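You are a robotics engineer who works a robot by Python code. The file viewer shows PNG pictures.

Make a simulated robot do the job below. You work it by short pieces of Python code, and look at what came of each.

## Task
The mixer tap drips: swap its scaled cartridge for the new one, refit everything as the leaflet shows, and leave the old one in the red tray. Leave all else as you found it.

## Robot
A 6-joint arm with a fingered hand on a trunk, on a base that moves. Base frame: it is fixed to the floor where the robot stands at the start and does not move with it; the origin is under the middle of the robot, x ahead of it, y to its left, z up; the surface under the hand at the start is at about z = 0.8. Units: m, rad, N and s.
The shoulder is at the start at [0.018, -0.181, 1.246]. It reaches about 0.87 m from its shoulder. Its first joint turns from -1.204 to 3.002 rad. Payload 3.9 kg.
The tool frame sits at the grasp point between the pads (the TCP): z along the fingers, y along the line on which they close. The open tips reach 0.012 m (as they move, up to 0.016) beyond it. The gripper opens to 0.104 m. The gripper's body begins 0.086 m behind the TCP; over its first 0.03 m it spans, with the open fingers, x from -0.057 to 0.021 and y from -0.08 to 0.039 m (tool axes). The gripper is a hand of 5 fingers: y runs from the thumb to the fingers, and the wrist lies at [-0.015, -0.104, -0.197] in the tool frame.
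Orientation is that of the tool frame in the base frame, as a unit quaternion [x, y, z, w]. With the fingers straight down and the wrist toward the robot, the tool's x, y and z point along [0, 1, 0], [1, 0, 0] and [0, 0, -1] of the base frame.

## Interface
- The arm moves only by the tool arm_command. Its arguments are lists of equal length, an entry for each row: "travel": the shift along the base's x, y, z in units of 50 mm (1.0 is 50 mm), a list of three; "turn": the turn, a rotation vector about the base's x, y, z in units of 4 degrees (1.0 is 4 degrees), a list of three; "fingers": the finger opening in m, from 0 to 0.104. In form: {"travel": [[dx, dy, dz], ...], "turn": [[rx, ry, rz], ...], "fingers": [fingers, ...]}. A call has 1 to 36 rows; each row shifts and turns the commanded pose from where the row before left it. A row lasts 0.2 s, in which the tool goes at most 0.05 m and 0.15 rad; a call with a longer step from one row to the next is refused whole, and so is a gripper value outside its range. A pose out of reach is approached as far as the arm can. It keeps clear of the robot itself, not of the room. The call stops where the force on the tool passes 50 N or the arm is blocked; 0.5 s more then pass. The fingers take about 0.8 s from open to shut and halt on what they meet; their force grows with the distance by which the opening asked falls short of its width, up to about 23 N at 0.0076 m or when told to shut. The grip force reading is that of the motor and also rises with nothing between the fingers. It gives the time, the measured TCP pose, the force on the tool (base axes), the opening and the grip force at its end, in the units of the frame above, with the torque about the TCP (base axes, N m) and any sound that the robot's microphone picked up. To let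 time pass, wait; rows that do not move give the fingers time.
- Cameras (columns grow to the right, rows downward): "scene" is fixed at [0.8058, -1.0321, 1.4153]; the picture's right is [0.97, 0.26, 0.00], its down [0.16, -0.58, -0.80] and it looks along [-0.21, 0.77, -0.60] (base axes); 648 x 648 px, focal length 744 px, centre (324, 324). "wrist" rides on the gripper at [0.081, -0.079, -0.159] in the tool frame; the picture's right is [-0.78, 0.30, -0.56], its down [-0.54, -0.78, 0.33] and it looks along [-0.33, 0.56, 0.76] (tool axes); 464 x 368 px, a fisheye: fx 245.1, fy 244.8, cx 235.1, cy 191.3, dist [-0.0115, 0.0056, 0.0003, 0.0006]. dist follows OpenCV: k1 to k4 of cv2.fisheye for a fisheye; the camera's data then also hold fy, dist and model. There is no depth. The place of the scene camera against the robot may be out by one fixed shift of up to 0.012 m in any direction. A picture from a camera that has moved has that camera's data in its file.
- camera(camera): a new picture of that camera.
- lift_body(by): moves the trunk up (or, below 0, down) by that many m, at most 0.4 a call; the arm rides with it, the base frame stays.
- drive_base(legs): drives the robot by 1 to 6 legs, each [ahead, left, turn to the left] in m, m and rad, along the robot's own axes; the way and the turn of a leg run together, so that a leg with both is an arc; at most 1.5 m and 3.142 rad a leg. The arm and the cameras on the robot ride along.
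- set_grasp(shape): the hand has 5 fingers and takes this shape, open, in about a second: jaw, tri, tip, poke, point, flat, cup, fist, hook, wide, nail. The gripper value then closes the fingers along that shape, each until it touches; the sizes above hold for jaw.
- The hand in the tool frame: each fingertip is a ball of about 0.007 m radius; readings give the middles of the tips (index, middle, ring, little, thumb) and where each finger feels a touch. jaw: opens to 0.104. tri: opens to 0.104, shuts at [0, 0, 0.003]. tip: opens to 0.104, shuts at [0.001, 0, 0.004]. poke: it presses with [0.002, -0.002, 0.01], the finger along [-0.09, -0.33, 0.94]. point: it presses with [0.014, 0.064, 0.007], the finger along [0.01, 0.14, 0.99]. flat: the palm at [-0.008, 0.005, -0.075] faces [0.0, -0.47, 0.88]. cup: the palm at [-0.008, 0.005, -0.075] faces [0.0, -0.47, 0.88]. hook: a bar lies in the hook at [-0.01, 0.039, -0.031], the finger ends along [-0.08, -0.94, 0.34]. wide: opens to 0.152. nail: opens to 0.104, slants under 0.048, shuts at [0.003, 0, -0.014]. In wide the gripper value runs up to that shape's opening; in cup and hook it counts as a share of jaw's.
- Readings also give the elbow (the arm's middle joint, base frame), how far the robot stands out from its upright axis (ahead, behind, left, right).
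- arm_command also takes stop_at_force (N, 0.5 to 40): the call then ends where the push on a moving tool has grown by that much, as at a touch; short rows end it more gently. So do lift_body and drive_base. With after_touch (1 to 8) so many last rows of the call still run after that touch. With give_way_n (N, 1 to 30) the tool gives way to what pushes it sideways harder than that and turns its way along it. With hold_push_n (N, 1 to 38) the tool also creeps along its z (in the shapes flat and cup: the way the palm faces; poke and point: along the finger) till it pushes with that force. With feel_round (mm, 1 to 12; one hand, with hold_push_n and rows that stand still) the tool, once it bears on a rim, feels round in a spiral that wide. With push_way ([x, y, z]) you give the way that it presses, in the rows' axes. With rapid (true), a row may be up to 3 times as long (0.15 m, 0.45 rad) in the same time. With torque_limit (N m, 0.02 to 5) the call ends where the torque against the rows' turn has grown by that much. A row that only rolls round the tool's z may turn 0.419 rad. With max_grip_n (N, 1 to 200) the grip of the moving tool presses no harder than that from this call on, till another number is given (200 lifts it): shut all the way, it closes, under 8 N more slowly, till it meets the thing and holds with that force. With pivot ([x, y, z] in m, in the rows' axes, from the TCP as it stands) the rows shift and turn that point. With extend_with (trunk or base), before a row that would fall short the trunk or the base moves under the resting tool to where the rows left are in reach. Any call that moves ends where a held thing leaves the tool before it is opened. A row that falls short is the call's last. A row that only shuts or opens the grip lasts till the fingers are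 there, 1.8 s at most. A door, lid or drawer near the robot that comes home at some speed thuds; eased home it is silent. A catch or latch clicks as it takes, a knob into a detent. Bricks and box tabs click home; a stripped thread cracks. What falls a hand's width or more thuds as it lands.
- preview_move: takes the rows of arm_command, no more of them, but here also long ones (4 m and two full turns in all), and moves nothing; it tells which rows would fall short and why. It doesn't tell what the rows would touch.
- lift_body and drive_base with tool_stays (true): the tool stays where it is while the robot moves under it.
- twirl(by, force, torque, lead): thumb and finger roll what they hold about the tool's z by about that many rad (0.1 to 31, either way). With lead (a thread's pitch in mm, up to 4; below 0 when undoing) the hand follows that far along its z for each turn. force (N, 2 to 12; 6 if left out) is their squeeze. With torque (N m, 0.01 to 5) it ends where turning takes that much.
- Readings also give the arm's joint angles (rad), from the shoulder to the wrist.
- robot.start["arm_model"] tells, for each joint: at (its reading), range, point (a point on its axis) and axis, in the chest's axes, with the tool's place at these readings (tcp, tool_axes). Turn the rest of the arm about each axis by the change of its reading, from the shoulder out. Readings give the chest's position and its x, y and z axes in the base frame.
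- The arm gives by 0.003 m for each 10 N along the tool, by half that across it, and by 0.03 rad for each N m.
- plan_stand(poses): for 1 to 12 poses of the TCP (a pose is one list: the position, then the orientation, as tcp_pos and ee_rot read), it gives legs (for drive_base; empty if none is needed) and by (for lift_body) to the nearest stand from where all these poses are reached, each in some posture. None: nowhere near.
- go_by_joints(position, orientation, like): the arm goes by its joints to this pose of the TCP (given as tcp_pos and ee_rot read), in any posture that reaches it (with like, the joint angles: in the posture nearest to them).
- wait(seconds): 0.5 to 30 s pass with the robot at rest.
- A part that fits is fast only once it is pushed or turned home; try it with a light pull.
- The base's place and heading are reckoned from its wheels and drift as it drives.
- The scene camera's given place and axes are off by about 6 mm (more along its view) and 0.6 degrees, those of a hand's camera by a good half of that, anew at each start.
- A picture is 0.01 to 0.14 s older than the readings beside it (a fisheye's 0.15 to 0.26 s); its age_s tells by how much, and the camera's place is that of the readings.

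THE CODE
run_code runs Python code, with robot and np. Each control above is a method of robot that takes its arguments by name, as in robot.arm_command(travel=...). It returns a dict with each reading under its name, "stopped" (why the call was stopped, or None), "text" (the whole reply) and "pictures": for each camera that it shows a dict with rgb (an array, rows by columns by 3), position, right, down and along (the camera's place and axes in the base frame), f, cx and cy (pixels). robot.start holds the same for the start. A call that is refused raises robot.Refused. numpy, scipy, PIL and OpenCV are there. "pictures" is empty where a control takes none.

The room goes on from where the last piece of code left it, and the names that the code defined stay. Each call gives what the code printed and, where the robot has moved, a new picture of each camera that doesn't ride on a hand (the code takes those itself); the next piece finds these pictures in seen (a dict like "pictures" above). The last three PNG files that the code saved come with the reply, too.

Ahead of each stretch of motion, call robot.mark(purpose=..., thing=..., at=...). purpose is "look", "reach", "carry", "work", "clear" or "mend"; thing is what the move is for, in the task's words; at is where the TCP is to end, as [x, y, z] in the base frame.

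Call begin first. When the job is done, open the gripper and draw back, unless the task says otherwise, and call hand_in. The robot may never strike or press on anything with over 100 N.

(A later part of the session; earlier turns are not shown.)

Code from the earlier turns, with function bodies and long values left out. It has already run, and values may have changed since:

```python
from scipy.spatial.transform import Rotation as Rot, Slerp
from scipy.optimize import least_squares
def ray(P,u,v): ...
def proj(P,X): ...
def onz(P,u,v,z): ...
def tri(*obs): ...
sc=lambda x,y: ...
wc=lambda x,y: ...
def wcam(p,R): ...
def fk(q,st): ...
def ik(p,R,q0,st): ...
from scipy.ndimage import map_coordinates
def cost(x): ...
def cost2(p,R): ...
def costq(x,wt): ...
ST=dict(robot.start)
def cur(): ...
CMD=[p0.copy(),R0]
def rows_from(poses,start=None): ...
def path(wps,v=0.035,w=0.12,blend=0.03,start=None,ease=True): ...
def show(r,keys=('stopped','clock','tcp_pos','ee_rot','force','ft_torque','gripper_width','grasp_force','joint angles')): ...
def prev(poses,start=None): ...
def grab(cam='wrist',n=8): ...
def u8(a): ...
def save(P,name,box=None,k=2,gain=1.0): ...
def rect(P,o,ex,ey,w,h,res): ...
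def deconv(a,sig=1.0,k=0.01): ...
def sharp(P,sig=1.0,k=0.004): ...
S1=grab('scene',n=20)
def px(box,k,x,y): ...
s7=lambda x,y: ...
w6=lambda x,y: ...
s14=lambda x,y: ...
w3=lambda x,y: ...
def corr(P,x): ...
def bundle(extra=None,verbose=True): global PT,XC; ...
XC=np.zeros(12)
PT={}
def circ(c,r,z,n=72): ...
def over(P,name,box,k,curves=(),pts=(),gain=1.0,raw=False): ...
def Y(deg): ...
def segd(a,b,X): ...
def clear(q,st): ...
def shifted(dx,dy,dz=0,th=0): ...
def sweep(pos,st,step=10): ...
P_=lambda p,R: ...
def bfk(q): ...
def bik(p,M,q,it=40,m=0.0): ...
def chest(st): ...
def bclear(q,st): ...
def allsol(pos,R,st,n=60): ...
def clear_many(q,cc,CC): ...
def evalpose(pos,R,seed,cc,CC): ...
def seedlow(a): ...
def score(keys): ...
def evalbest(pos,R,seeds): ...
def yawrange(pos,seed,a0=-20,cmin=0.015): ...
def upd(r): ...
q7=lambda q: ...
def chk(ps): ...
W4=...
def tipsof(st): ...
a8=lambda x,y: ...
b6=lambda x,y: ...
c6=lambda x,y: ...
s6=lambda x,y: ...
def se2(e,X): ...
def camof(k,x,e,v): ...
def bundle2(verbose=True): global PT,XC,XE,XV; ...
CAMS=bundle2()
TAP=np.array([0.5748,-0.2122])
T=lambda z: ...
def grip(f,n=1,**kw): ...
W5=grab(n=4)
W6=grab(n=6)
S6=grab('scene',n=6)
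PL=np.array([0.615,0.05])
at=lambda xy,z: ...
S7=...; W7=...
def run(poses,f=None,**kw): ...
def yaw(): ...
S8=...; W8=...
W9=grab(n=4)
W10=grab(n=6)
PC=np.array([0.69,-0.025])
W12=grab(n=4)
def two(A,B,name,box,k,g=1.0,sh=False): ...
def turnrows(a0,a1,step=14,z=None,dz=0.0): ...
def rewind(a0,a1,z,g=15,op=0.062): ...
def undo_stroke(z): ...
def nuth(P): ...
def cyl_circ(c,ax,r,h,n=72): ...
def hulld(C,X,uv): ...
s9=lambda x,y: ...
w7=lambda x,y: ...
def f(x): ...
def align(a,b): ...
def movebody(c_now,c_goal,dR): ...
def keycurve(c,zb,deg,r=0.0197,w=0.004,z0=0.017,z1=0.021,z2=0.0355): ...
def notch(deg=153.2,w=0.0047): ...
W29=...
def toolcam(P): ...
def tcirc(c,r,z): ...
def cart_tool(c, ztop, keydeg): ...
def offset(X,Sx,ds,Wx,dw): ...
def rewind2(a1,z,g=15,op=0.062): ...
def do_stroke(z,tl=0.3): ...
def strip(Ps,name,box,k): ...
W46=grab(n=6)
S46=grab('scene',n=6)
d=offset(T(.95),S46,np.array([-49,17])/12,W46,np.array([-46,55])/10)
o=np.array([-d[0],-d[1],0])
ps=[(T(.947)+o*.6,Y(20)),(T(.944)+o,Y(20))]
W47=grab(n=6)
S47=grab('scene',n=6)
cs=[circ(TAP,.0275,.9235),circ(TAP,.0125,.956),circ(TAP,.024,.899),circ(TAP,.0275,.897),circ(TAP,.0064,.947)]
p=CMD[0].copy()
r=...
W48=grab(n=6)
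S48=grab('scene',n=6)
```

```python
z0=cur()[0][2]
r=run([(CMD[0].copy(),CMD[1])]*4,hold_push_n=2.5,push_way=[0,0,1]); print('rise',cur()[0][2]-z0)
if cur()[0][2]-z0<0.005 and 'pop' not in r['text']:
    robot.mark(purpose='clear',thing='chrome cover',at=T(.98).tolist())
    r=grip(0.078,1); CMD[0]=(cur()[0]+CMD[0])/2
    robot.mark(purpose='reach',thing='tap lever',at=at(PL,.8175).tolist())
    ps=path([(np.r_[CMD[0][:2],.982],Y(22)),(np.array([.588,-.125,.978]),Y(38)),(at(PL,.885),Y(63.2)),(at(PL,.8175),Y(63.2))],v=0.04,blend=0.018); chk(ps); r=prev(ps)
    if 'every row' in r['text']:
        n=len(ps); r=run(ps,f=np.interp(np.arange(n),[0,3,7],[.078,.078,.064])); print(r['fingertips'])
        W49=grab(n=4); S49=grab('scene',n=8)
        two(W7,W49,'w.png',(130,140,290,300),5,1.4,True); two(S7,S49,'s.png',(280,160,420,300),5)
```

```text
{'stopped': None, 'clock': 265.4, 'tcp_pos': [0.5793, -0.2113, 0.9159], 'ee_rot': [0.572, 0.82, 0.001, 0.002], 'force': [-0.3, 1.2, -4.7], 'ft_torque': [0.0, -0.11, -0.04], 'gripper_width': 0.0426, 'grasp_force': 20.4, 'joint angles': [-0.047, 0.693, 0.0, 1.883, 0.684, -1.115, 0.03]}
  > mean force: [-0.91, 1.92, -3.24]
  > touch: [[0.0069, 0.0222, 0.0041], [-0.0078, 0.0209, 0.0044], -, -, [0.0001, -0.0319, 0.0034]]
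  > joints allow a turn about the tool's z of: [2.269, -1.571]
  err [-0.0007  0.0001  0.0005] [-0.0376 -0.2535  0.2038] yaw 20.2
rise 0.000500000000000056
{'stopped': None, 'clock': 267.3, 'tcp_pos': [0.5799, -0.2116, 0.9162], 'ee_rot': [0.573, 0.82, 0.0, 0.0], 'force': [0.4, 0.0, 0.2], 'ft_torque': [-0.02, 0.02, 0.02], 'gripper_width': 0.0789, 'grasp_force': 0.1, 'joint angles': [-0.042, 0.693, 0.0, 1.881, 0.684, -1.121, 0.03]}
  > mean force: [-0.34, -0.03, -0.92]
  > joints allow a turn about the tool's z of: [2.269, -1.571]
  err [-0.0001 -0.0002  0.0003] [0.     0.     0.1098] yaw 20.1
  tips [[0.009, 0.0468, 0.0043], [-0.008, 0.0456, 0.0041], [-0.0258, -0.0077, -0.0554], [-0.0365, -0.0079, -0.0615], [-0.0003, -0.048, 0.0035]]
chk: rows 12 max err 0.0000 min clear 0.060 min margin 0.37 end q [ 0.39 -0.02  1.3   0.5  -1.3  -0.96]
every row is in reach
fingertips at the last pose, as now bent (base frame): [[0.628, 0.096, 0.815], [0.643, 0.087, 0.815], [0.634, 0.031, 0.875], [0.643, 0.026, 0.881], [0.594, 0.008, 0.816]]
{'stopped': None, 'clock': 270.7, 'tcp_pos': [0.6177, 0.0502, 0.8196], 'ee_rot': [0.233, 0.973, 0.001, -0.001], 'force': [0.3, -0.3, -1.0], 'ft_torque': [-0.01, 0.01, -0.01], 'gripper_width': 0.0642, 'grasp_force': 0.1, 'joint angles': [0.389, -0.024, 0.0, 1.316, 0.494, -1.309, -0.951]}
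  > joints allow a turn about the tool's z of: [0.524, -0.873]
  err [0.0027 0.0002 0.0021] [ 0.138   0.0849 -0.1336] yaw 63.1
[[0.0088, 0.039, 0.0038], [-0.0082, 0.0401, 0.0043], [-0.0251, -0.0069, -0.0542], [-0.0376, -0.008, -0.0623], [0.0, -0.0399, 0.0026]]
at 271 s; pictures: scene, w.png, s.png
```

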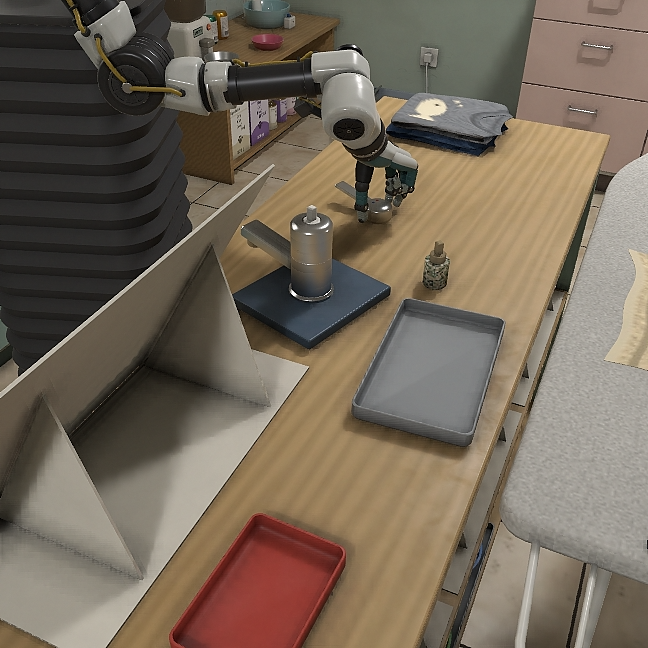

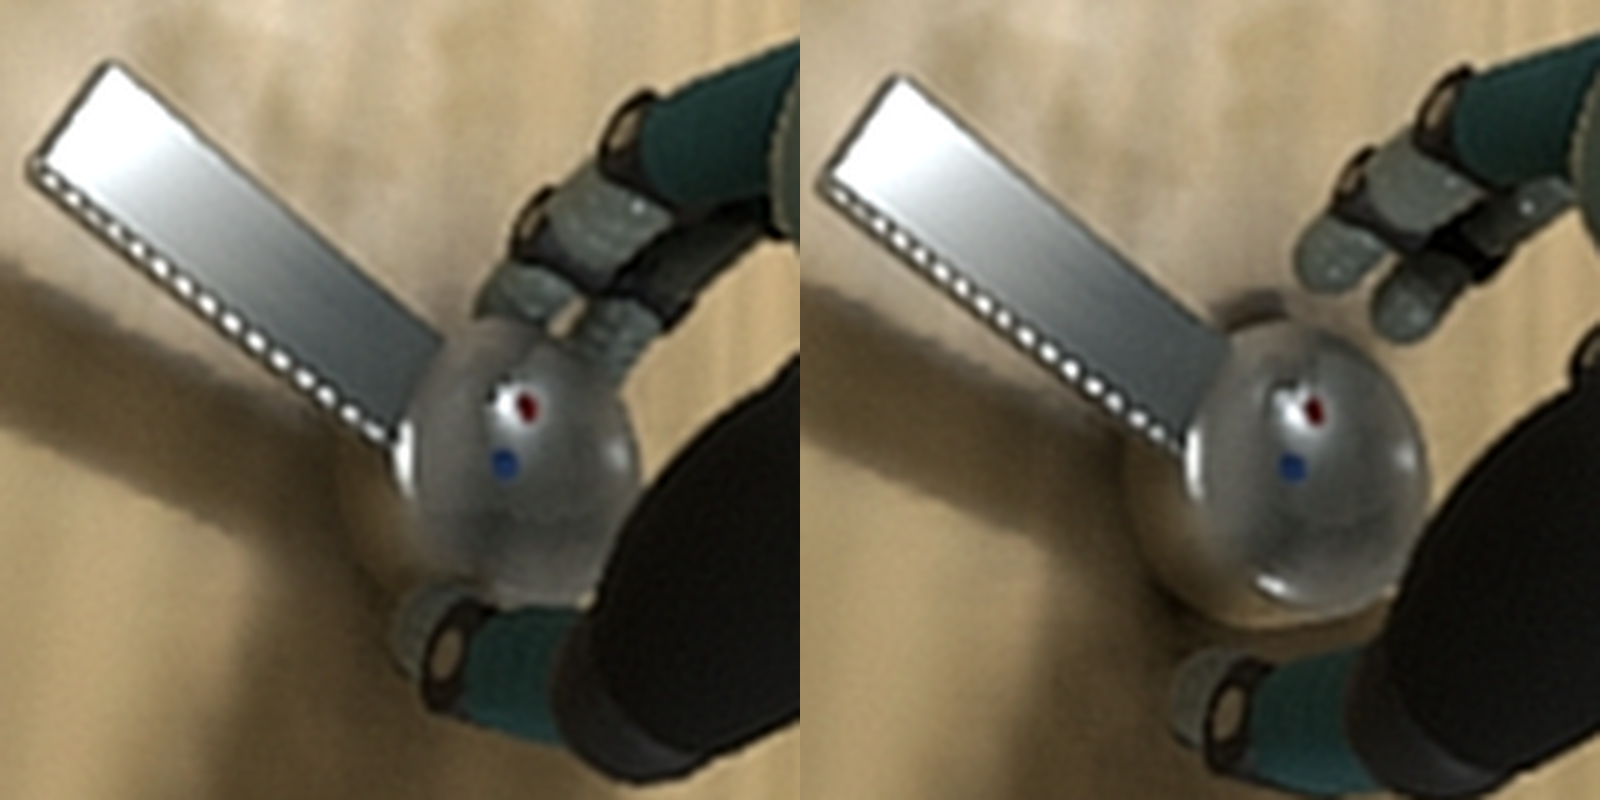

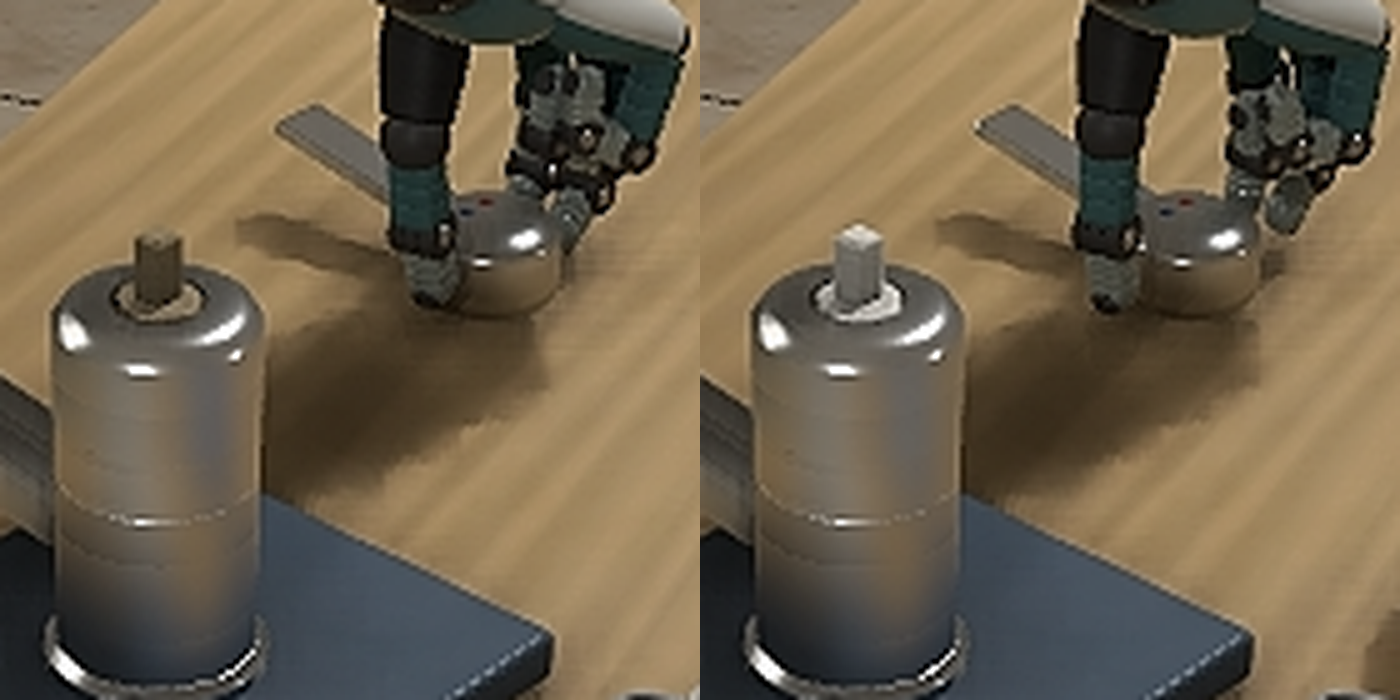

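```python
CMD[0]=np.array([.6164,.0502,.8192])
r=run([(at(PL,.8175),Y(63.2))]*1,f=[.064]); r=grip(0.0,2,max_grip_n=20)
W50=grab(n=4)
robot.mark(purpose='carry',thing='tap lever',at=T(.946).tolist())
ps=path([(at(PL,.89),Y(63.2)),(np.array([.585,-.135,.978]),Y(63.2)),(T(.981),Y(63.2)),(T(.967),Y(63.2))],v=0.036,blend=0.012); chk(ps); print(np.array([p for p,R in ps]))
r=run(ps); print(r['fingertips'])
W51=grab(n=8); S51=grab('scene',n=8); ST51=dict(ST)
dz=.021
pts=[PT['red']+[0,0,dz],PT['blue']+[0,0,dz]]
cs=[circ(TAP,.0235,.932+dz),circ(TAP,.0235,.953+dz),circ(TAP,.0275,.922),circ(TAP,.0064,.947)]
over(S51,'s.png',(255,160,350,250),12,cs,pts); over(sharp(W51,1,.01),'w.png',(130,140,290,300),7,cs,pts,gain=1.4); two(W5,W51,'w2.png',(130,140,290,300),5,1.4,True)
```

```text
{'stopped': None, 'clock': 271.4, 'tcp_pos': [0.6157, 0.0478, 0.8189], 'ee_rot': [0.233, 0.973, 0.001, -0.001], 'force': [-0.2, -0.2, -0.1], 'ft_torque': [0.02, -0.03, -0.03], 'gripper_width': 0.0642, 'grasp_force': 0.1, 'joint angles': [0.38, -0.023, 0.0, 1.321, 0.496, -1.307, -0.953]}
  > joints allow a turn about the tool's z of: [0.524, -0.873]
  err [ 0.0007 -0.0022  0.0014] [ 0.138   0.0849 -0.1336] yaw 63.1
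{'stopped': None, 'clock': 273.4, 'tcp_pos': [0.6155, 0.0478, 0.8186], 'ee_rot': [0.233, 0.973, 0.001, -0.001], 'force': [1.1, -0.9, -0.8], 'ft_torque': [0.03, -0.02, -0.01], 'gripper_width': 0.0384, 'grasp_force': 20.3, 'joint angles': [0.38, -0.023, 0.0, 1.321, 0.496, -1.307, -0.953]}
  > mean force: [0.15, 0.28, 0.03]
  > touch: [[0.0078, 0.0232, 0.0045], [-0.0079, 0.0215, 0.0033], -, -, [0.0005, -0.0241, 0.003]]
  > joints allow a turn about the tool's z of: [0.524, -0.873]
  err [ 0.0005 -0.0022  0.0011] [ 0.138   0.0849 -0.1336] yaw 63.1
  tips [[0.0091, 0.0278, 0.0039], [-0.0088, 0.0277, 0.0042], [-0.0248, -0.0068, -0.0619], [-0.0356, -0.0069, -0.0674], [0.0006, -0.0278, 0.003]]
chk: rows 12 max err 0.0000 min clear 0.039 min margin 0.38 end q [ 0.15  0.89  1.73  1.37 -1.36 -0.79]
[[ 0.615   0.05    0.8328]
 [ 0.615   0.05    0.8669]
 [ 0.6134  0.0401  0.8946]
 [ 0.6085  0.0097  0.9092]
 [ 0.6035 -0.0207  0.9236]
 [ 0.5986 -0.0512  0.9381]
 [ 0.5937 -0.0816  0.9526]
 [ 0.5887 -0.1121  0.9671]
 [ 0.5839 -0.1434  0.9781]
 [ 0.5794 -0.1771  0.9796]
 [ 0.5753 -0.2082  0.9781]
 [ 0.5748 -0.2122  0.967 ]]
{'stopped': None, 'clock': 276.3, 'tcp_pos': [0.5752, -0.2155, 0.9669], 'ee_rot': [0.233, 0.973, 0.001, -0.001], 'force': [-0.5, -0.4, -1.2], 'ft_torque': [-0.01, 0.02, 0.01], 'gripper_width': 0.0374, 'grasp_force': 20.2, 'joint angles': [0.148, 0.894, 0.0, 1.747, 1.368, -1.36, -0.771]}
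  > touch: [[0.0087, 0.0219, 0.0033], [-0.008, 0.0226, 0.0041], -, -, [0.0024, -0.0242, 0.0026]]
  > joints allow a turn about the tool's z of: [2.618, -0.698]
  err [ 0.0004 -0.0033 -0.0001] [ 0.138   0.0849 -0.1336] yaw 63.1
[[0.0091, 0.0278, 0.0039], [-0.0093, 0.0259, 0.004], [-0.025, -0.0049, -0.0652], [-0.0372, -0.0057, -0.0711], [0.0009, -0.0292, 0.0033]]
at 276 s; pictures: scene, s.png, w.png, w2.png
```

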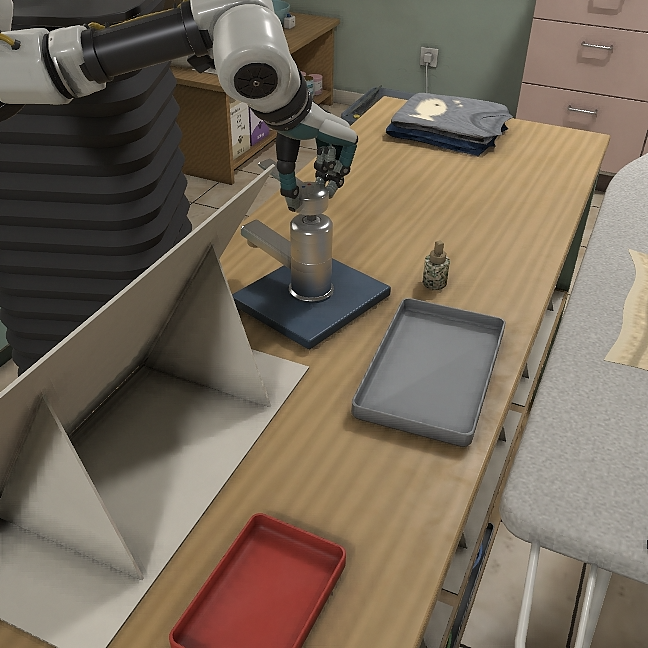

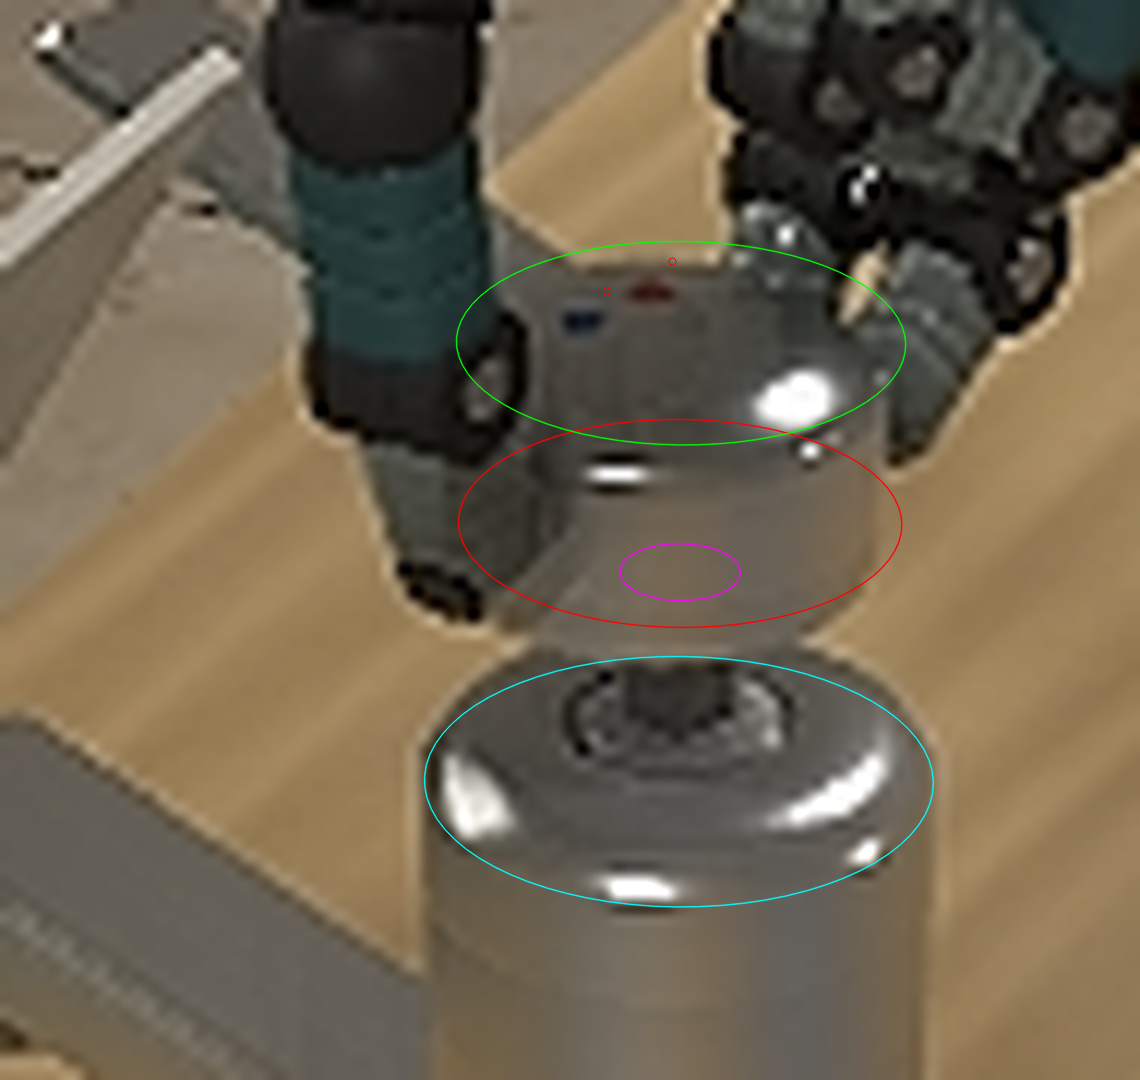

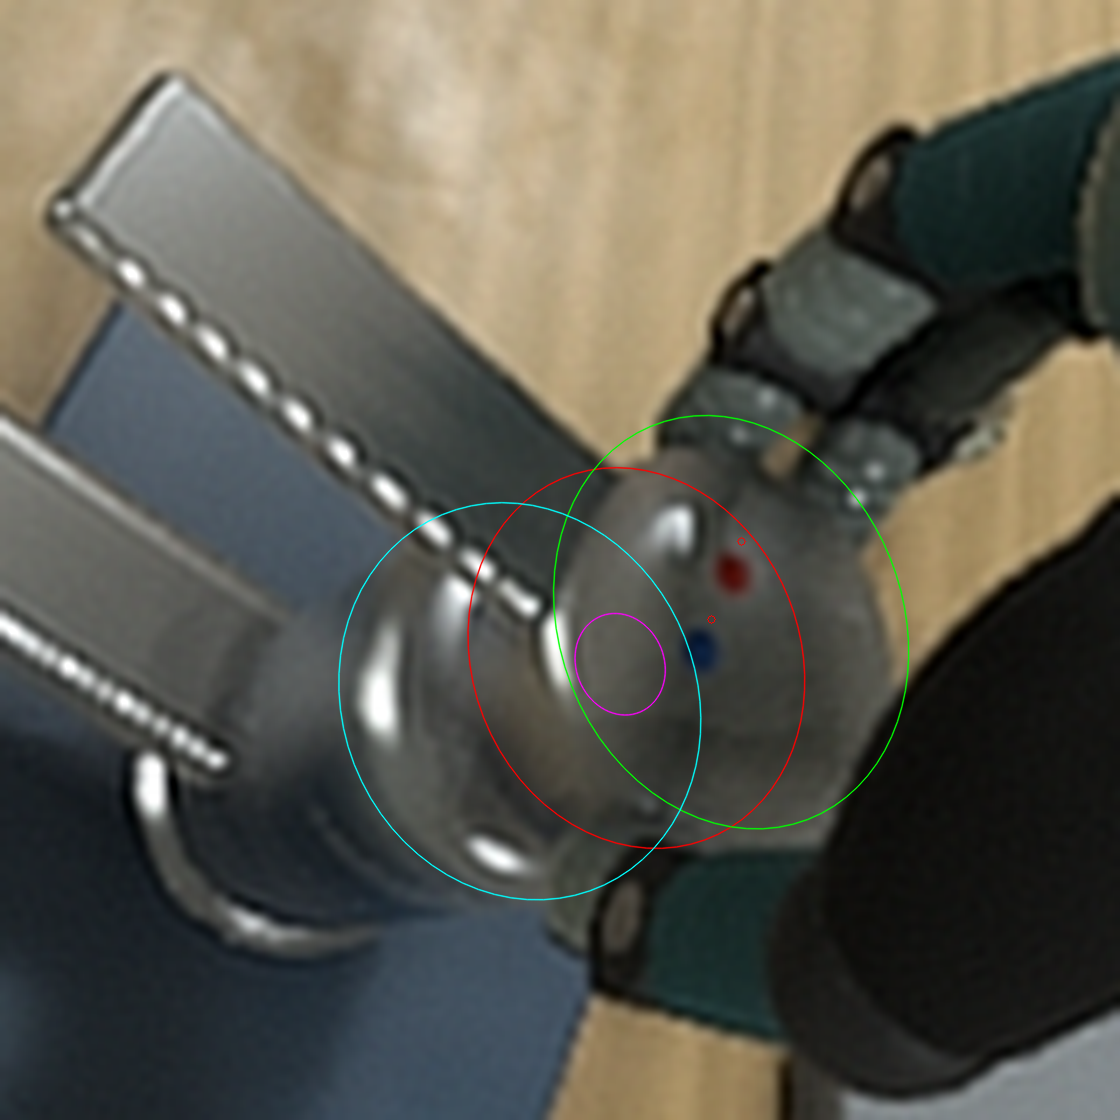

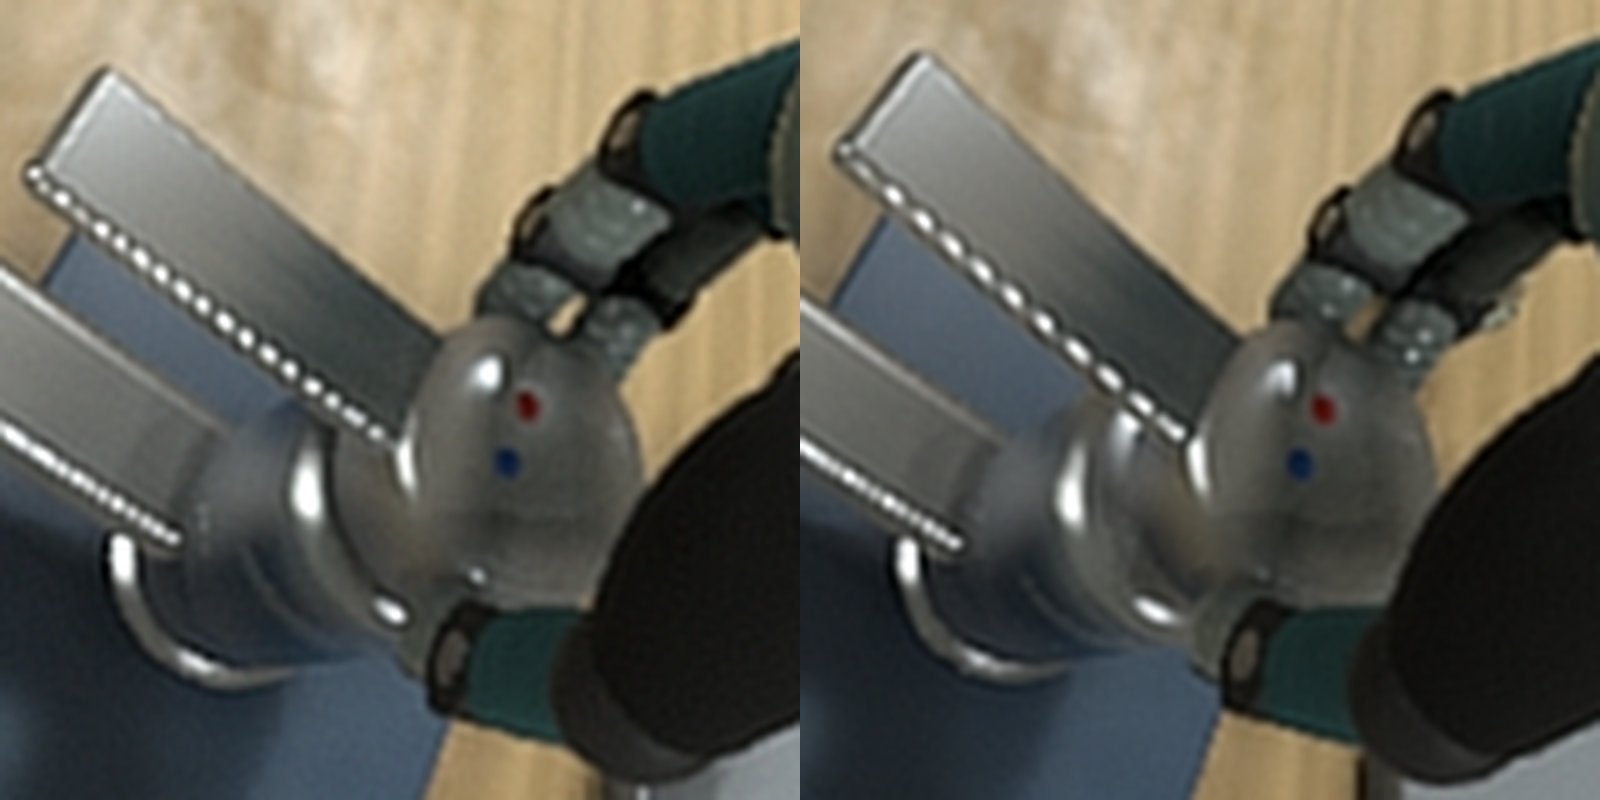

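```python
def dots(P,guess):
    a=P['rgb']; out=[]
    for (u,v),sg in zip(guess,(1,-1)):
        u0,v0=int(round(u)),int(round(v)); k=4; w=a[v0-k:v0+k+1,u0-k:u0+k+1]; s=sg*(w[...,0]-w[...,2])/(w.sum(2)+30); s=s-np.median(s); s=np.clip(s-0.3*s.max(),0,None)
        yy,xx=np.mgrid[-k:k+1,-k:k+1]; out.append([u0+(s*xx).sum()/s.sum(),v0+(s*yy).sum()/s.sum()])
    return np.array(out)
from scipy.ndimage import gaussian_filter
def refine(P,Pref,Cref):
    # shift of the hand camera against a reference view, from the edges of the plate and the stand's foot
    X=[]
    for a,b in (('pl_w','pl_s'),('pl_w','pl_n'),('pl_s','pl_e'),('pl_n','pl_e')):
        A,B=PT[a],PT[b]; n=np.cross(B-A,[0,0,1]); n/=np.linalg.norm(n)
        X+= [A+(B-A)*t+n*s for t in np.linspace(-.05,1.05,60) for s in np.linspace(-.008,.008,9)]
    X+=[PT['sb']+[a,b,0] for a in np.linspace(-.02,.012,17) for b in np.linspace(-.02,.012,17)]
    X=np.array(X); C=corr(P,XC)
    def feat(Q):
        a=Q['rgb']; return gaussian_filter((a[...,0]-a[...,2])/(a.sum(2)+20),0.7)
    F,Fr=feat(P),feat(Pref); sm=lambda F,uv:map_coordinates(F,[uv[:,1],uv[:,0]],order=1,mode='nearest')
    ref=sm(Fr,proj(Cref,X))
    def f(d):
        Q=dict(C); Q['position']=C['position']+d; return np.r_[(sm(F,proj(Q,X))-ref)/0.02,d/0.001]
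    s=least_squares(f,np.zeros(3),loss='cauchy',x_scale=.001,diff_step=None); Q=dict(C); Q['position']=C['position']+s.x; print('cam shift',s.x); return Q
C5=refine(W5,W4,CAMS['W4']); C51=refine(W51,W4,CAMS['W4'])
SCm=corr(S1,XC)
d5=dots(W5,[px((130,140),5,527,406),px((130,140),5,507,463)]); s1=dots(S1,[s7(567,222),s7(529,241)])
d51=dots(W51,[px((130,140),7,733,575),px((130,140),7,700,650)]); s51=dots(S51,[px((255,160),12,650,292),px((255,160),12,582,322)])
A=[tri((C5,*d5[i]),(SCm,*s1[i])) for i in (0,1)]; B=[tri((C51,*d51[i]),(SCm,*s51[i])) for i in (0,1)]
print(A,B); dd=(B[0][0]+B[1][0]-A[0][0]-A[1][0])/2; print('offset',dd)
for C,(t1,t2),z in ((C5,[px((130,140),5,108,70),px((130,140),5,33,175)],0.0),(C51,[px((130,140),5,122,57),px((130,140),5,42,152)],dd[2])):
    m=(onz(C,*t1,.9665+z)+onz(C,*t2,.9665+z))/2; c=(A[0][0]+A[1][0])/2+(dd if z else 0); print(m,np.degrees(np.arctan2(*(m-c)[1::-1])))
```

```text
cam shift [-0.0001 -0.0004 -0.0005]
cam shift [-0.0018  0.0002 -0.0001]
[(array([ 0.5715, -0.2052,  0.9585]), [0.0005, 0.0005]), (array([ 0.567 , -0.2142,  0.9582]), [0.0002, 0.0002])] [(array([ 0.57  , -0.2077,  0.9777]), [0.0005, 0.0005]), (array([ 0.5652, -0.2165,  0.9768]), [0.0001, 0.0001])]
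offset [-0.0016 -0.0024  0.0189]
[ 0.4984 -0.1754  0.9665] 154.1552281686653
[ 0.4991 -0.1736  0.9854] 150.65607421051192
at 276 s; pictures: none, as the robot has not moved
```

```python
C6=refine(W6,W4,CAMS['W4'])
d6=dots(W6,[px((100,130),5,675,458),px((100,130),5,653,513)]); s6_=dots(S6,[px((240,130),7,497,271),px((240,130),7,457,289)])
for C,dw,ds,tw,ts in ((C6,d6,s6_,px((100,130),5,182,220),px((240,130),7,130,148)),(C51,d51,s51,px((130,140),7,62,208),px((255,160),12,48,38))):
    c=np.mean([tri((C,*dw[i]),(SCm,*ds[i]))[0] for i in (0,1)],0); t,e=tri((C,*tw),(SCm,*ts)); v=t-c
    print(c,t,e,np.degrees(np.arctan2(v[1],v[0])),np.degrees(np.arctan2(v[2],np.hypot(*v[:2]))),np.linalg.norm(v))
two(W8,W48,'w.png',(225,210,270,250),14,1.5,True)
```

```text
cam shift [ 0.0008 -0.0001 -0.0009]
[ 0.5692 -0.2092  0.9975] [ 0.495  -0.1801  1.0003] [0.0004, 0.0004] 158.56543712713554 2.01799179670322 0.07973455266358753
[ 0.5676 -0.2121  0.9773] [ 0.4946 -0.1801  0.9835] [0.0001, 0.0001] 156.3386907861088 4.482078866156777 0.07992718585105182
at 276 s; pictures: w.png
```

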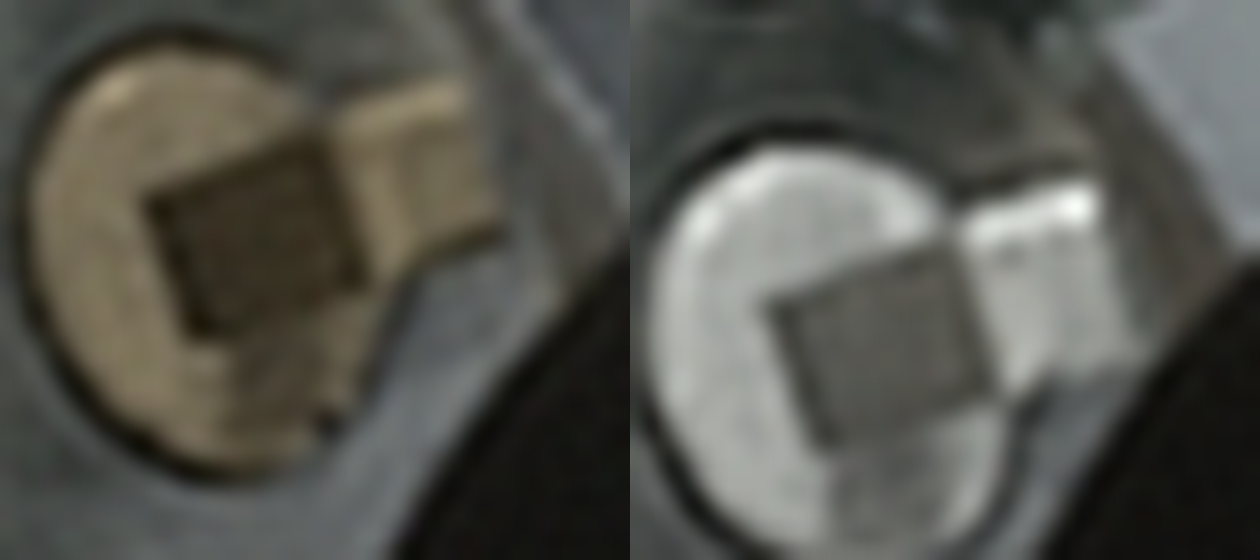

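```python
u=np.array([np.cos(np.radians(153.2)),np.sin(np.radians(153.2)),0])
dR=Rot.from_rotvec(np.cross([0,0,1],u)*np.radians(2.2))*Rot.from_euler('z',2.2,degrees=True); print(dR.apply(u))
c_now=np.array([.5676,-.2119,.9773]); g=movebody(c_now,c_now+[.0016,.0026,-.001],dR)
robot.mark(purpose='work',thing='tap lever',at=(g[0]-[0,0,.018]).tolist())
ps=[g]+[(g[0]-[0,0,d],g[1]) for d in np.linspace(0,.02,9)[1:]]; chk(ps)
z0=cur()[0][2]
r=run(ps,stop_at_force=5); print(r['fingertips'],'down',z0-cur()[0][2])
W52=grab(n=6); S52=grab('scene',n=8)
over(S52,'s.png',(255,160,350,250),12,[circ(TAP,.0235,.932)],[PT['red'],PT['blue']]); two(W5,W52,'w.png',(130,140,290,300),5,1.4,True)
```

```text
[-0.9086  0.4159 -0.0384]
chk: rows 9 max err 0.0000 min clear 0.033 min margin 0.65 end q [ 0.15  0.83  1.71  1.31 -1.35 -0.86]
{'stopped': "stopped in row 9: the force on the tool changed by as much as was asked; the commanded pose now lies on the row's line, as far along as the tool got", 'clock': 278.8, 'tcp_pos': [0.5754, -0.2114, 0.9476], 'ee_rot': [0.214, 0.977, -0.004, 0.018], 'force': [-0.2, -0.9, -1.7], 'ft_torque': [-0.01, 0.04, 0.05], 'gripper_width': 0.0376, 'grasp_force': 20.1, 'joint angles': [0.14, 0.843, 0.0, 1.733, 1.316, -1.351, -0.845]}
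  > touch: [[0.0071, 0.0219, 0.004], [-0.007, 0.0212, 0.0032], -, -, [0.0012, -0.0249, 0.0029]]
  > joints allow a turn about the tool's z of: [2.793, -0.698]
  > heard: snap
  > stopped in row 9: the force on the tool changed by as much as was asked; the commanded pose now lies on the row's line, as far along as the tool got
  err [-0.0014 -0.0019  0.0013] [ 0.1068  0.0456 -0.1082] yaw 65.3
[[0.0081, 0.0265, 0.0043], [-0.0093, 0.0257, 0.0025], [-0.0248, -0.0038, -0.0649], [-0.0372, -0.0057, -0.0711], [0.0009, -0.0292, 0.0033]] down 0.019299999999999984
at 279 s; pictures: scene, s.png, w.png
```

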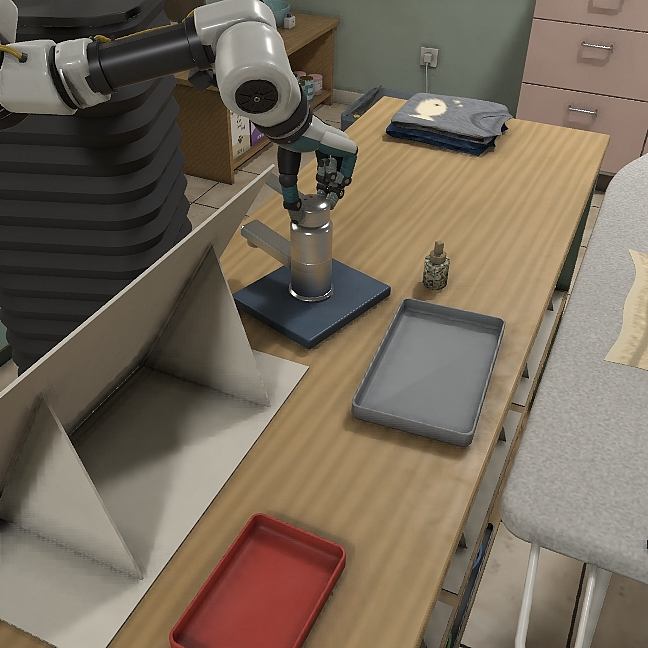

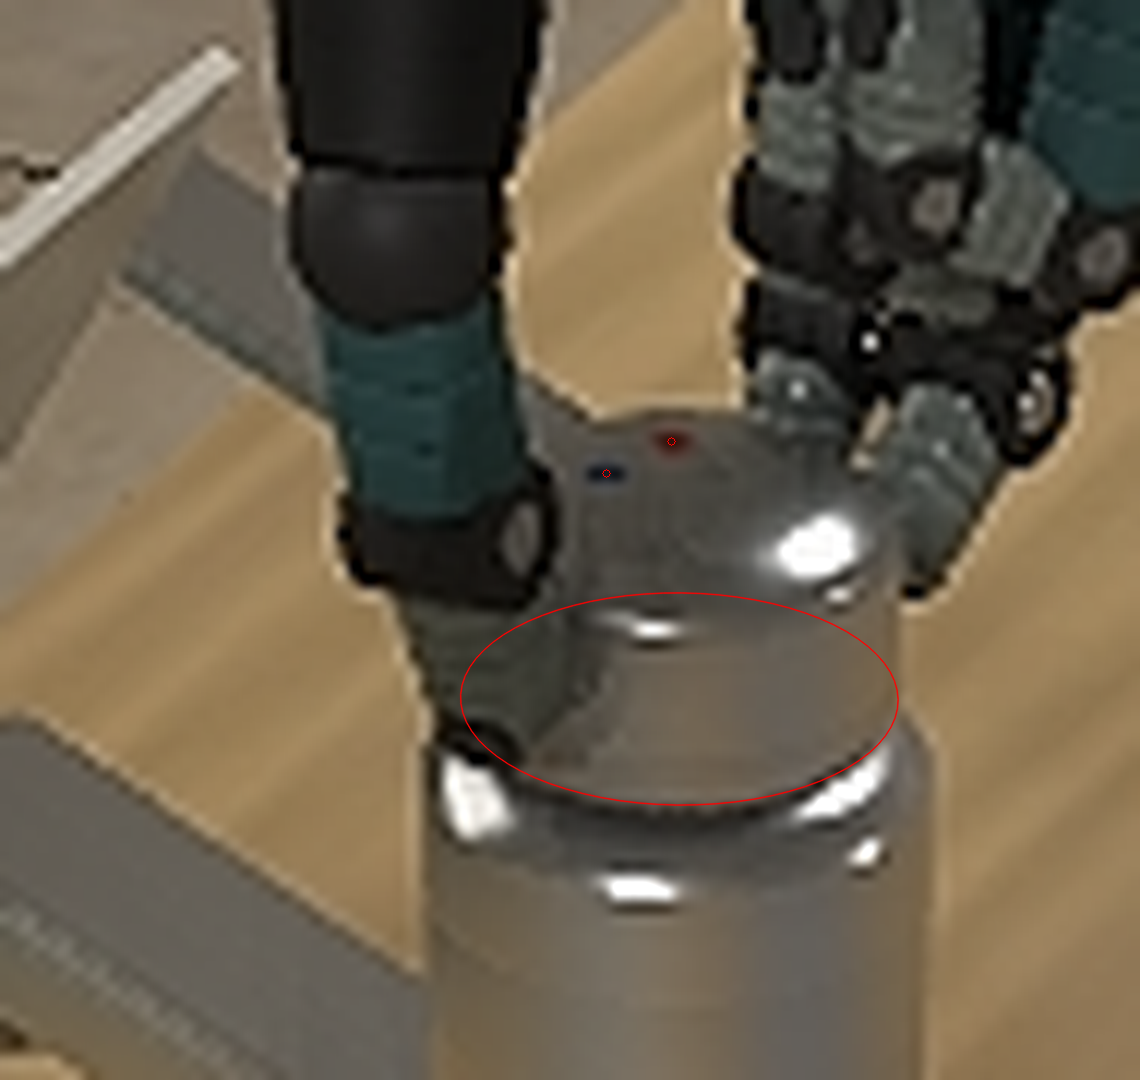

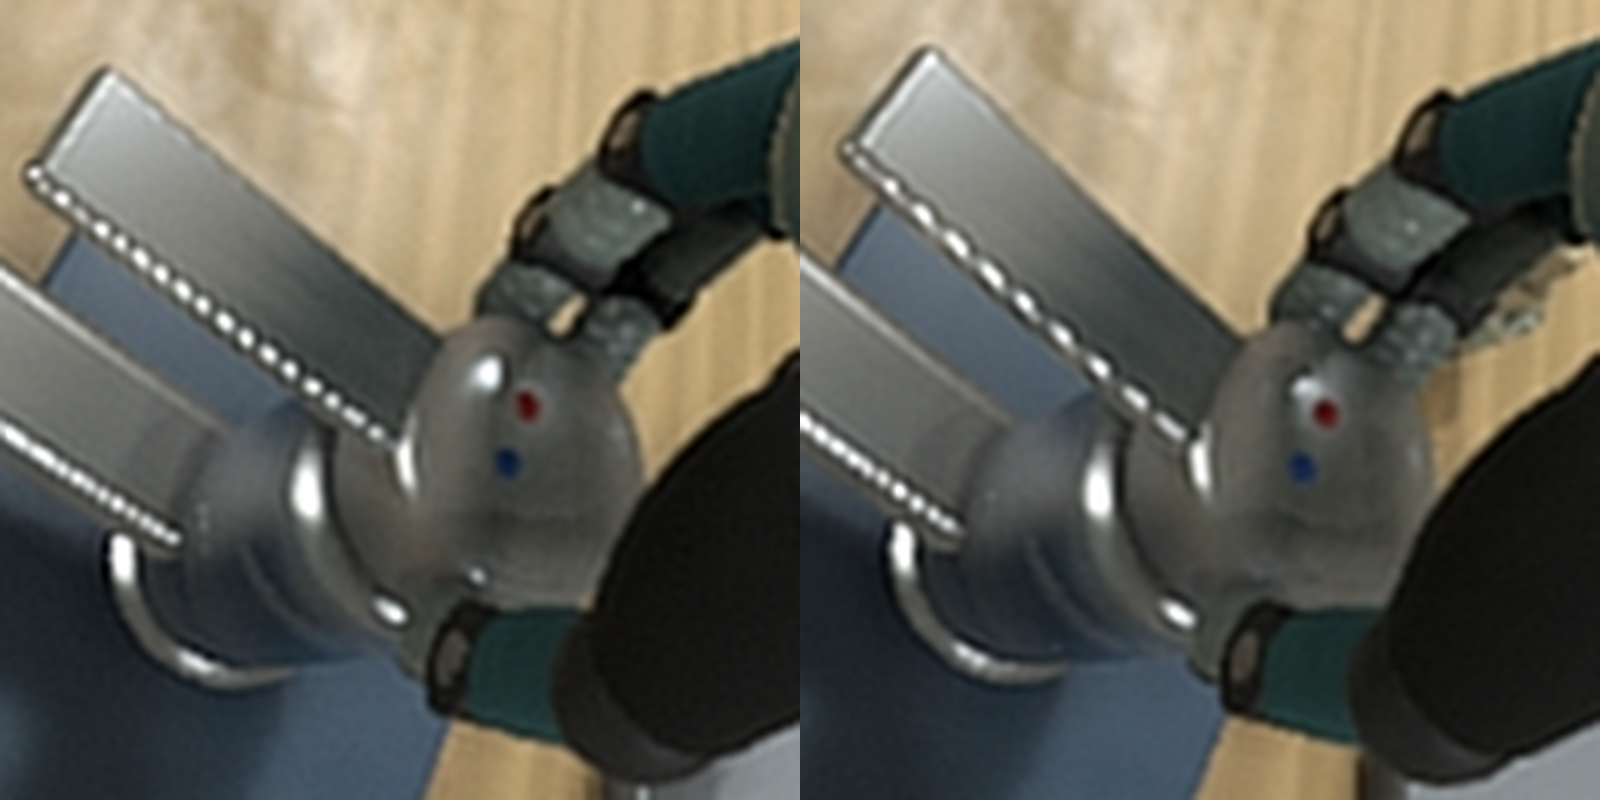

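```python
z0=cur()[0][2]; keep=[CMD[0].copy(),CMD[1]]
r=run([(CMD[0].copy(),CMD[1])]*4,hold_push_n=2.2,push_way=[0,0,1]); print('rise',cur()[0][2]-z0)
S53=grab('scene',n=8); print(dots(S53,s1)-s1)
save(sharp(W12,1,.03),'a.png',k=2.5,gain=1.3); save(sharp(W29,1,.03),'b.png',k=2.5,gain=1.3); save(S53,'c.png',box=(100,480,400,648),k=4)
```

```text
{'stopped': None, 'clock': 279.8, 'tcp_pos': [0.5753, -0.2112, 0.9478], 'ee_rot': [0.214, 0.977, -0.004, 0.018], 'force': [0.9, -1.7, -2.9], 'ft_torque': [-0.07, 0.07, 0.04], 'gripper_width': 0.0377, 'grasp_force': 20.0, 'joint angles': [0.14, 0.843, 0.0, 1.737, 1.314, -1.353, -0.841]}
  > mean force: [-0.39, -1.65, -3.23]
  > touch: [[0.0064, 0.0219, 0.004], [-0.0073, 0.021, 0.0031], -, -, [0.0011, -0.0249, 0.0038]]
  > joints allow a turn about the tool's z of: [2.793, -0.698]
  err [-0.0015 -0.0017  0.0002] [ 0.1068  0.0456 -0.1082] yaw 65.3
rise 0.00019999999999997797
[[-0.0514 -0.6552]
 [-0.0029 -0.0661]]
at 280 s; pictures: scene, a.png, b.png, c.png
```

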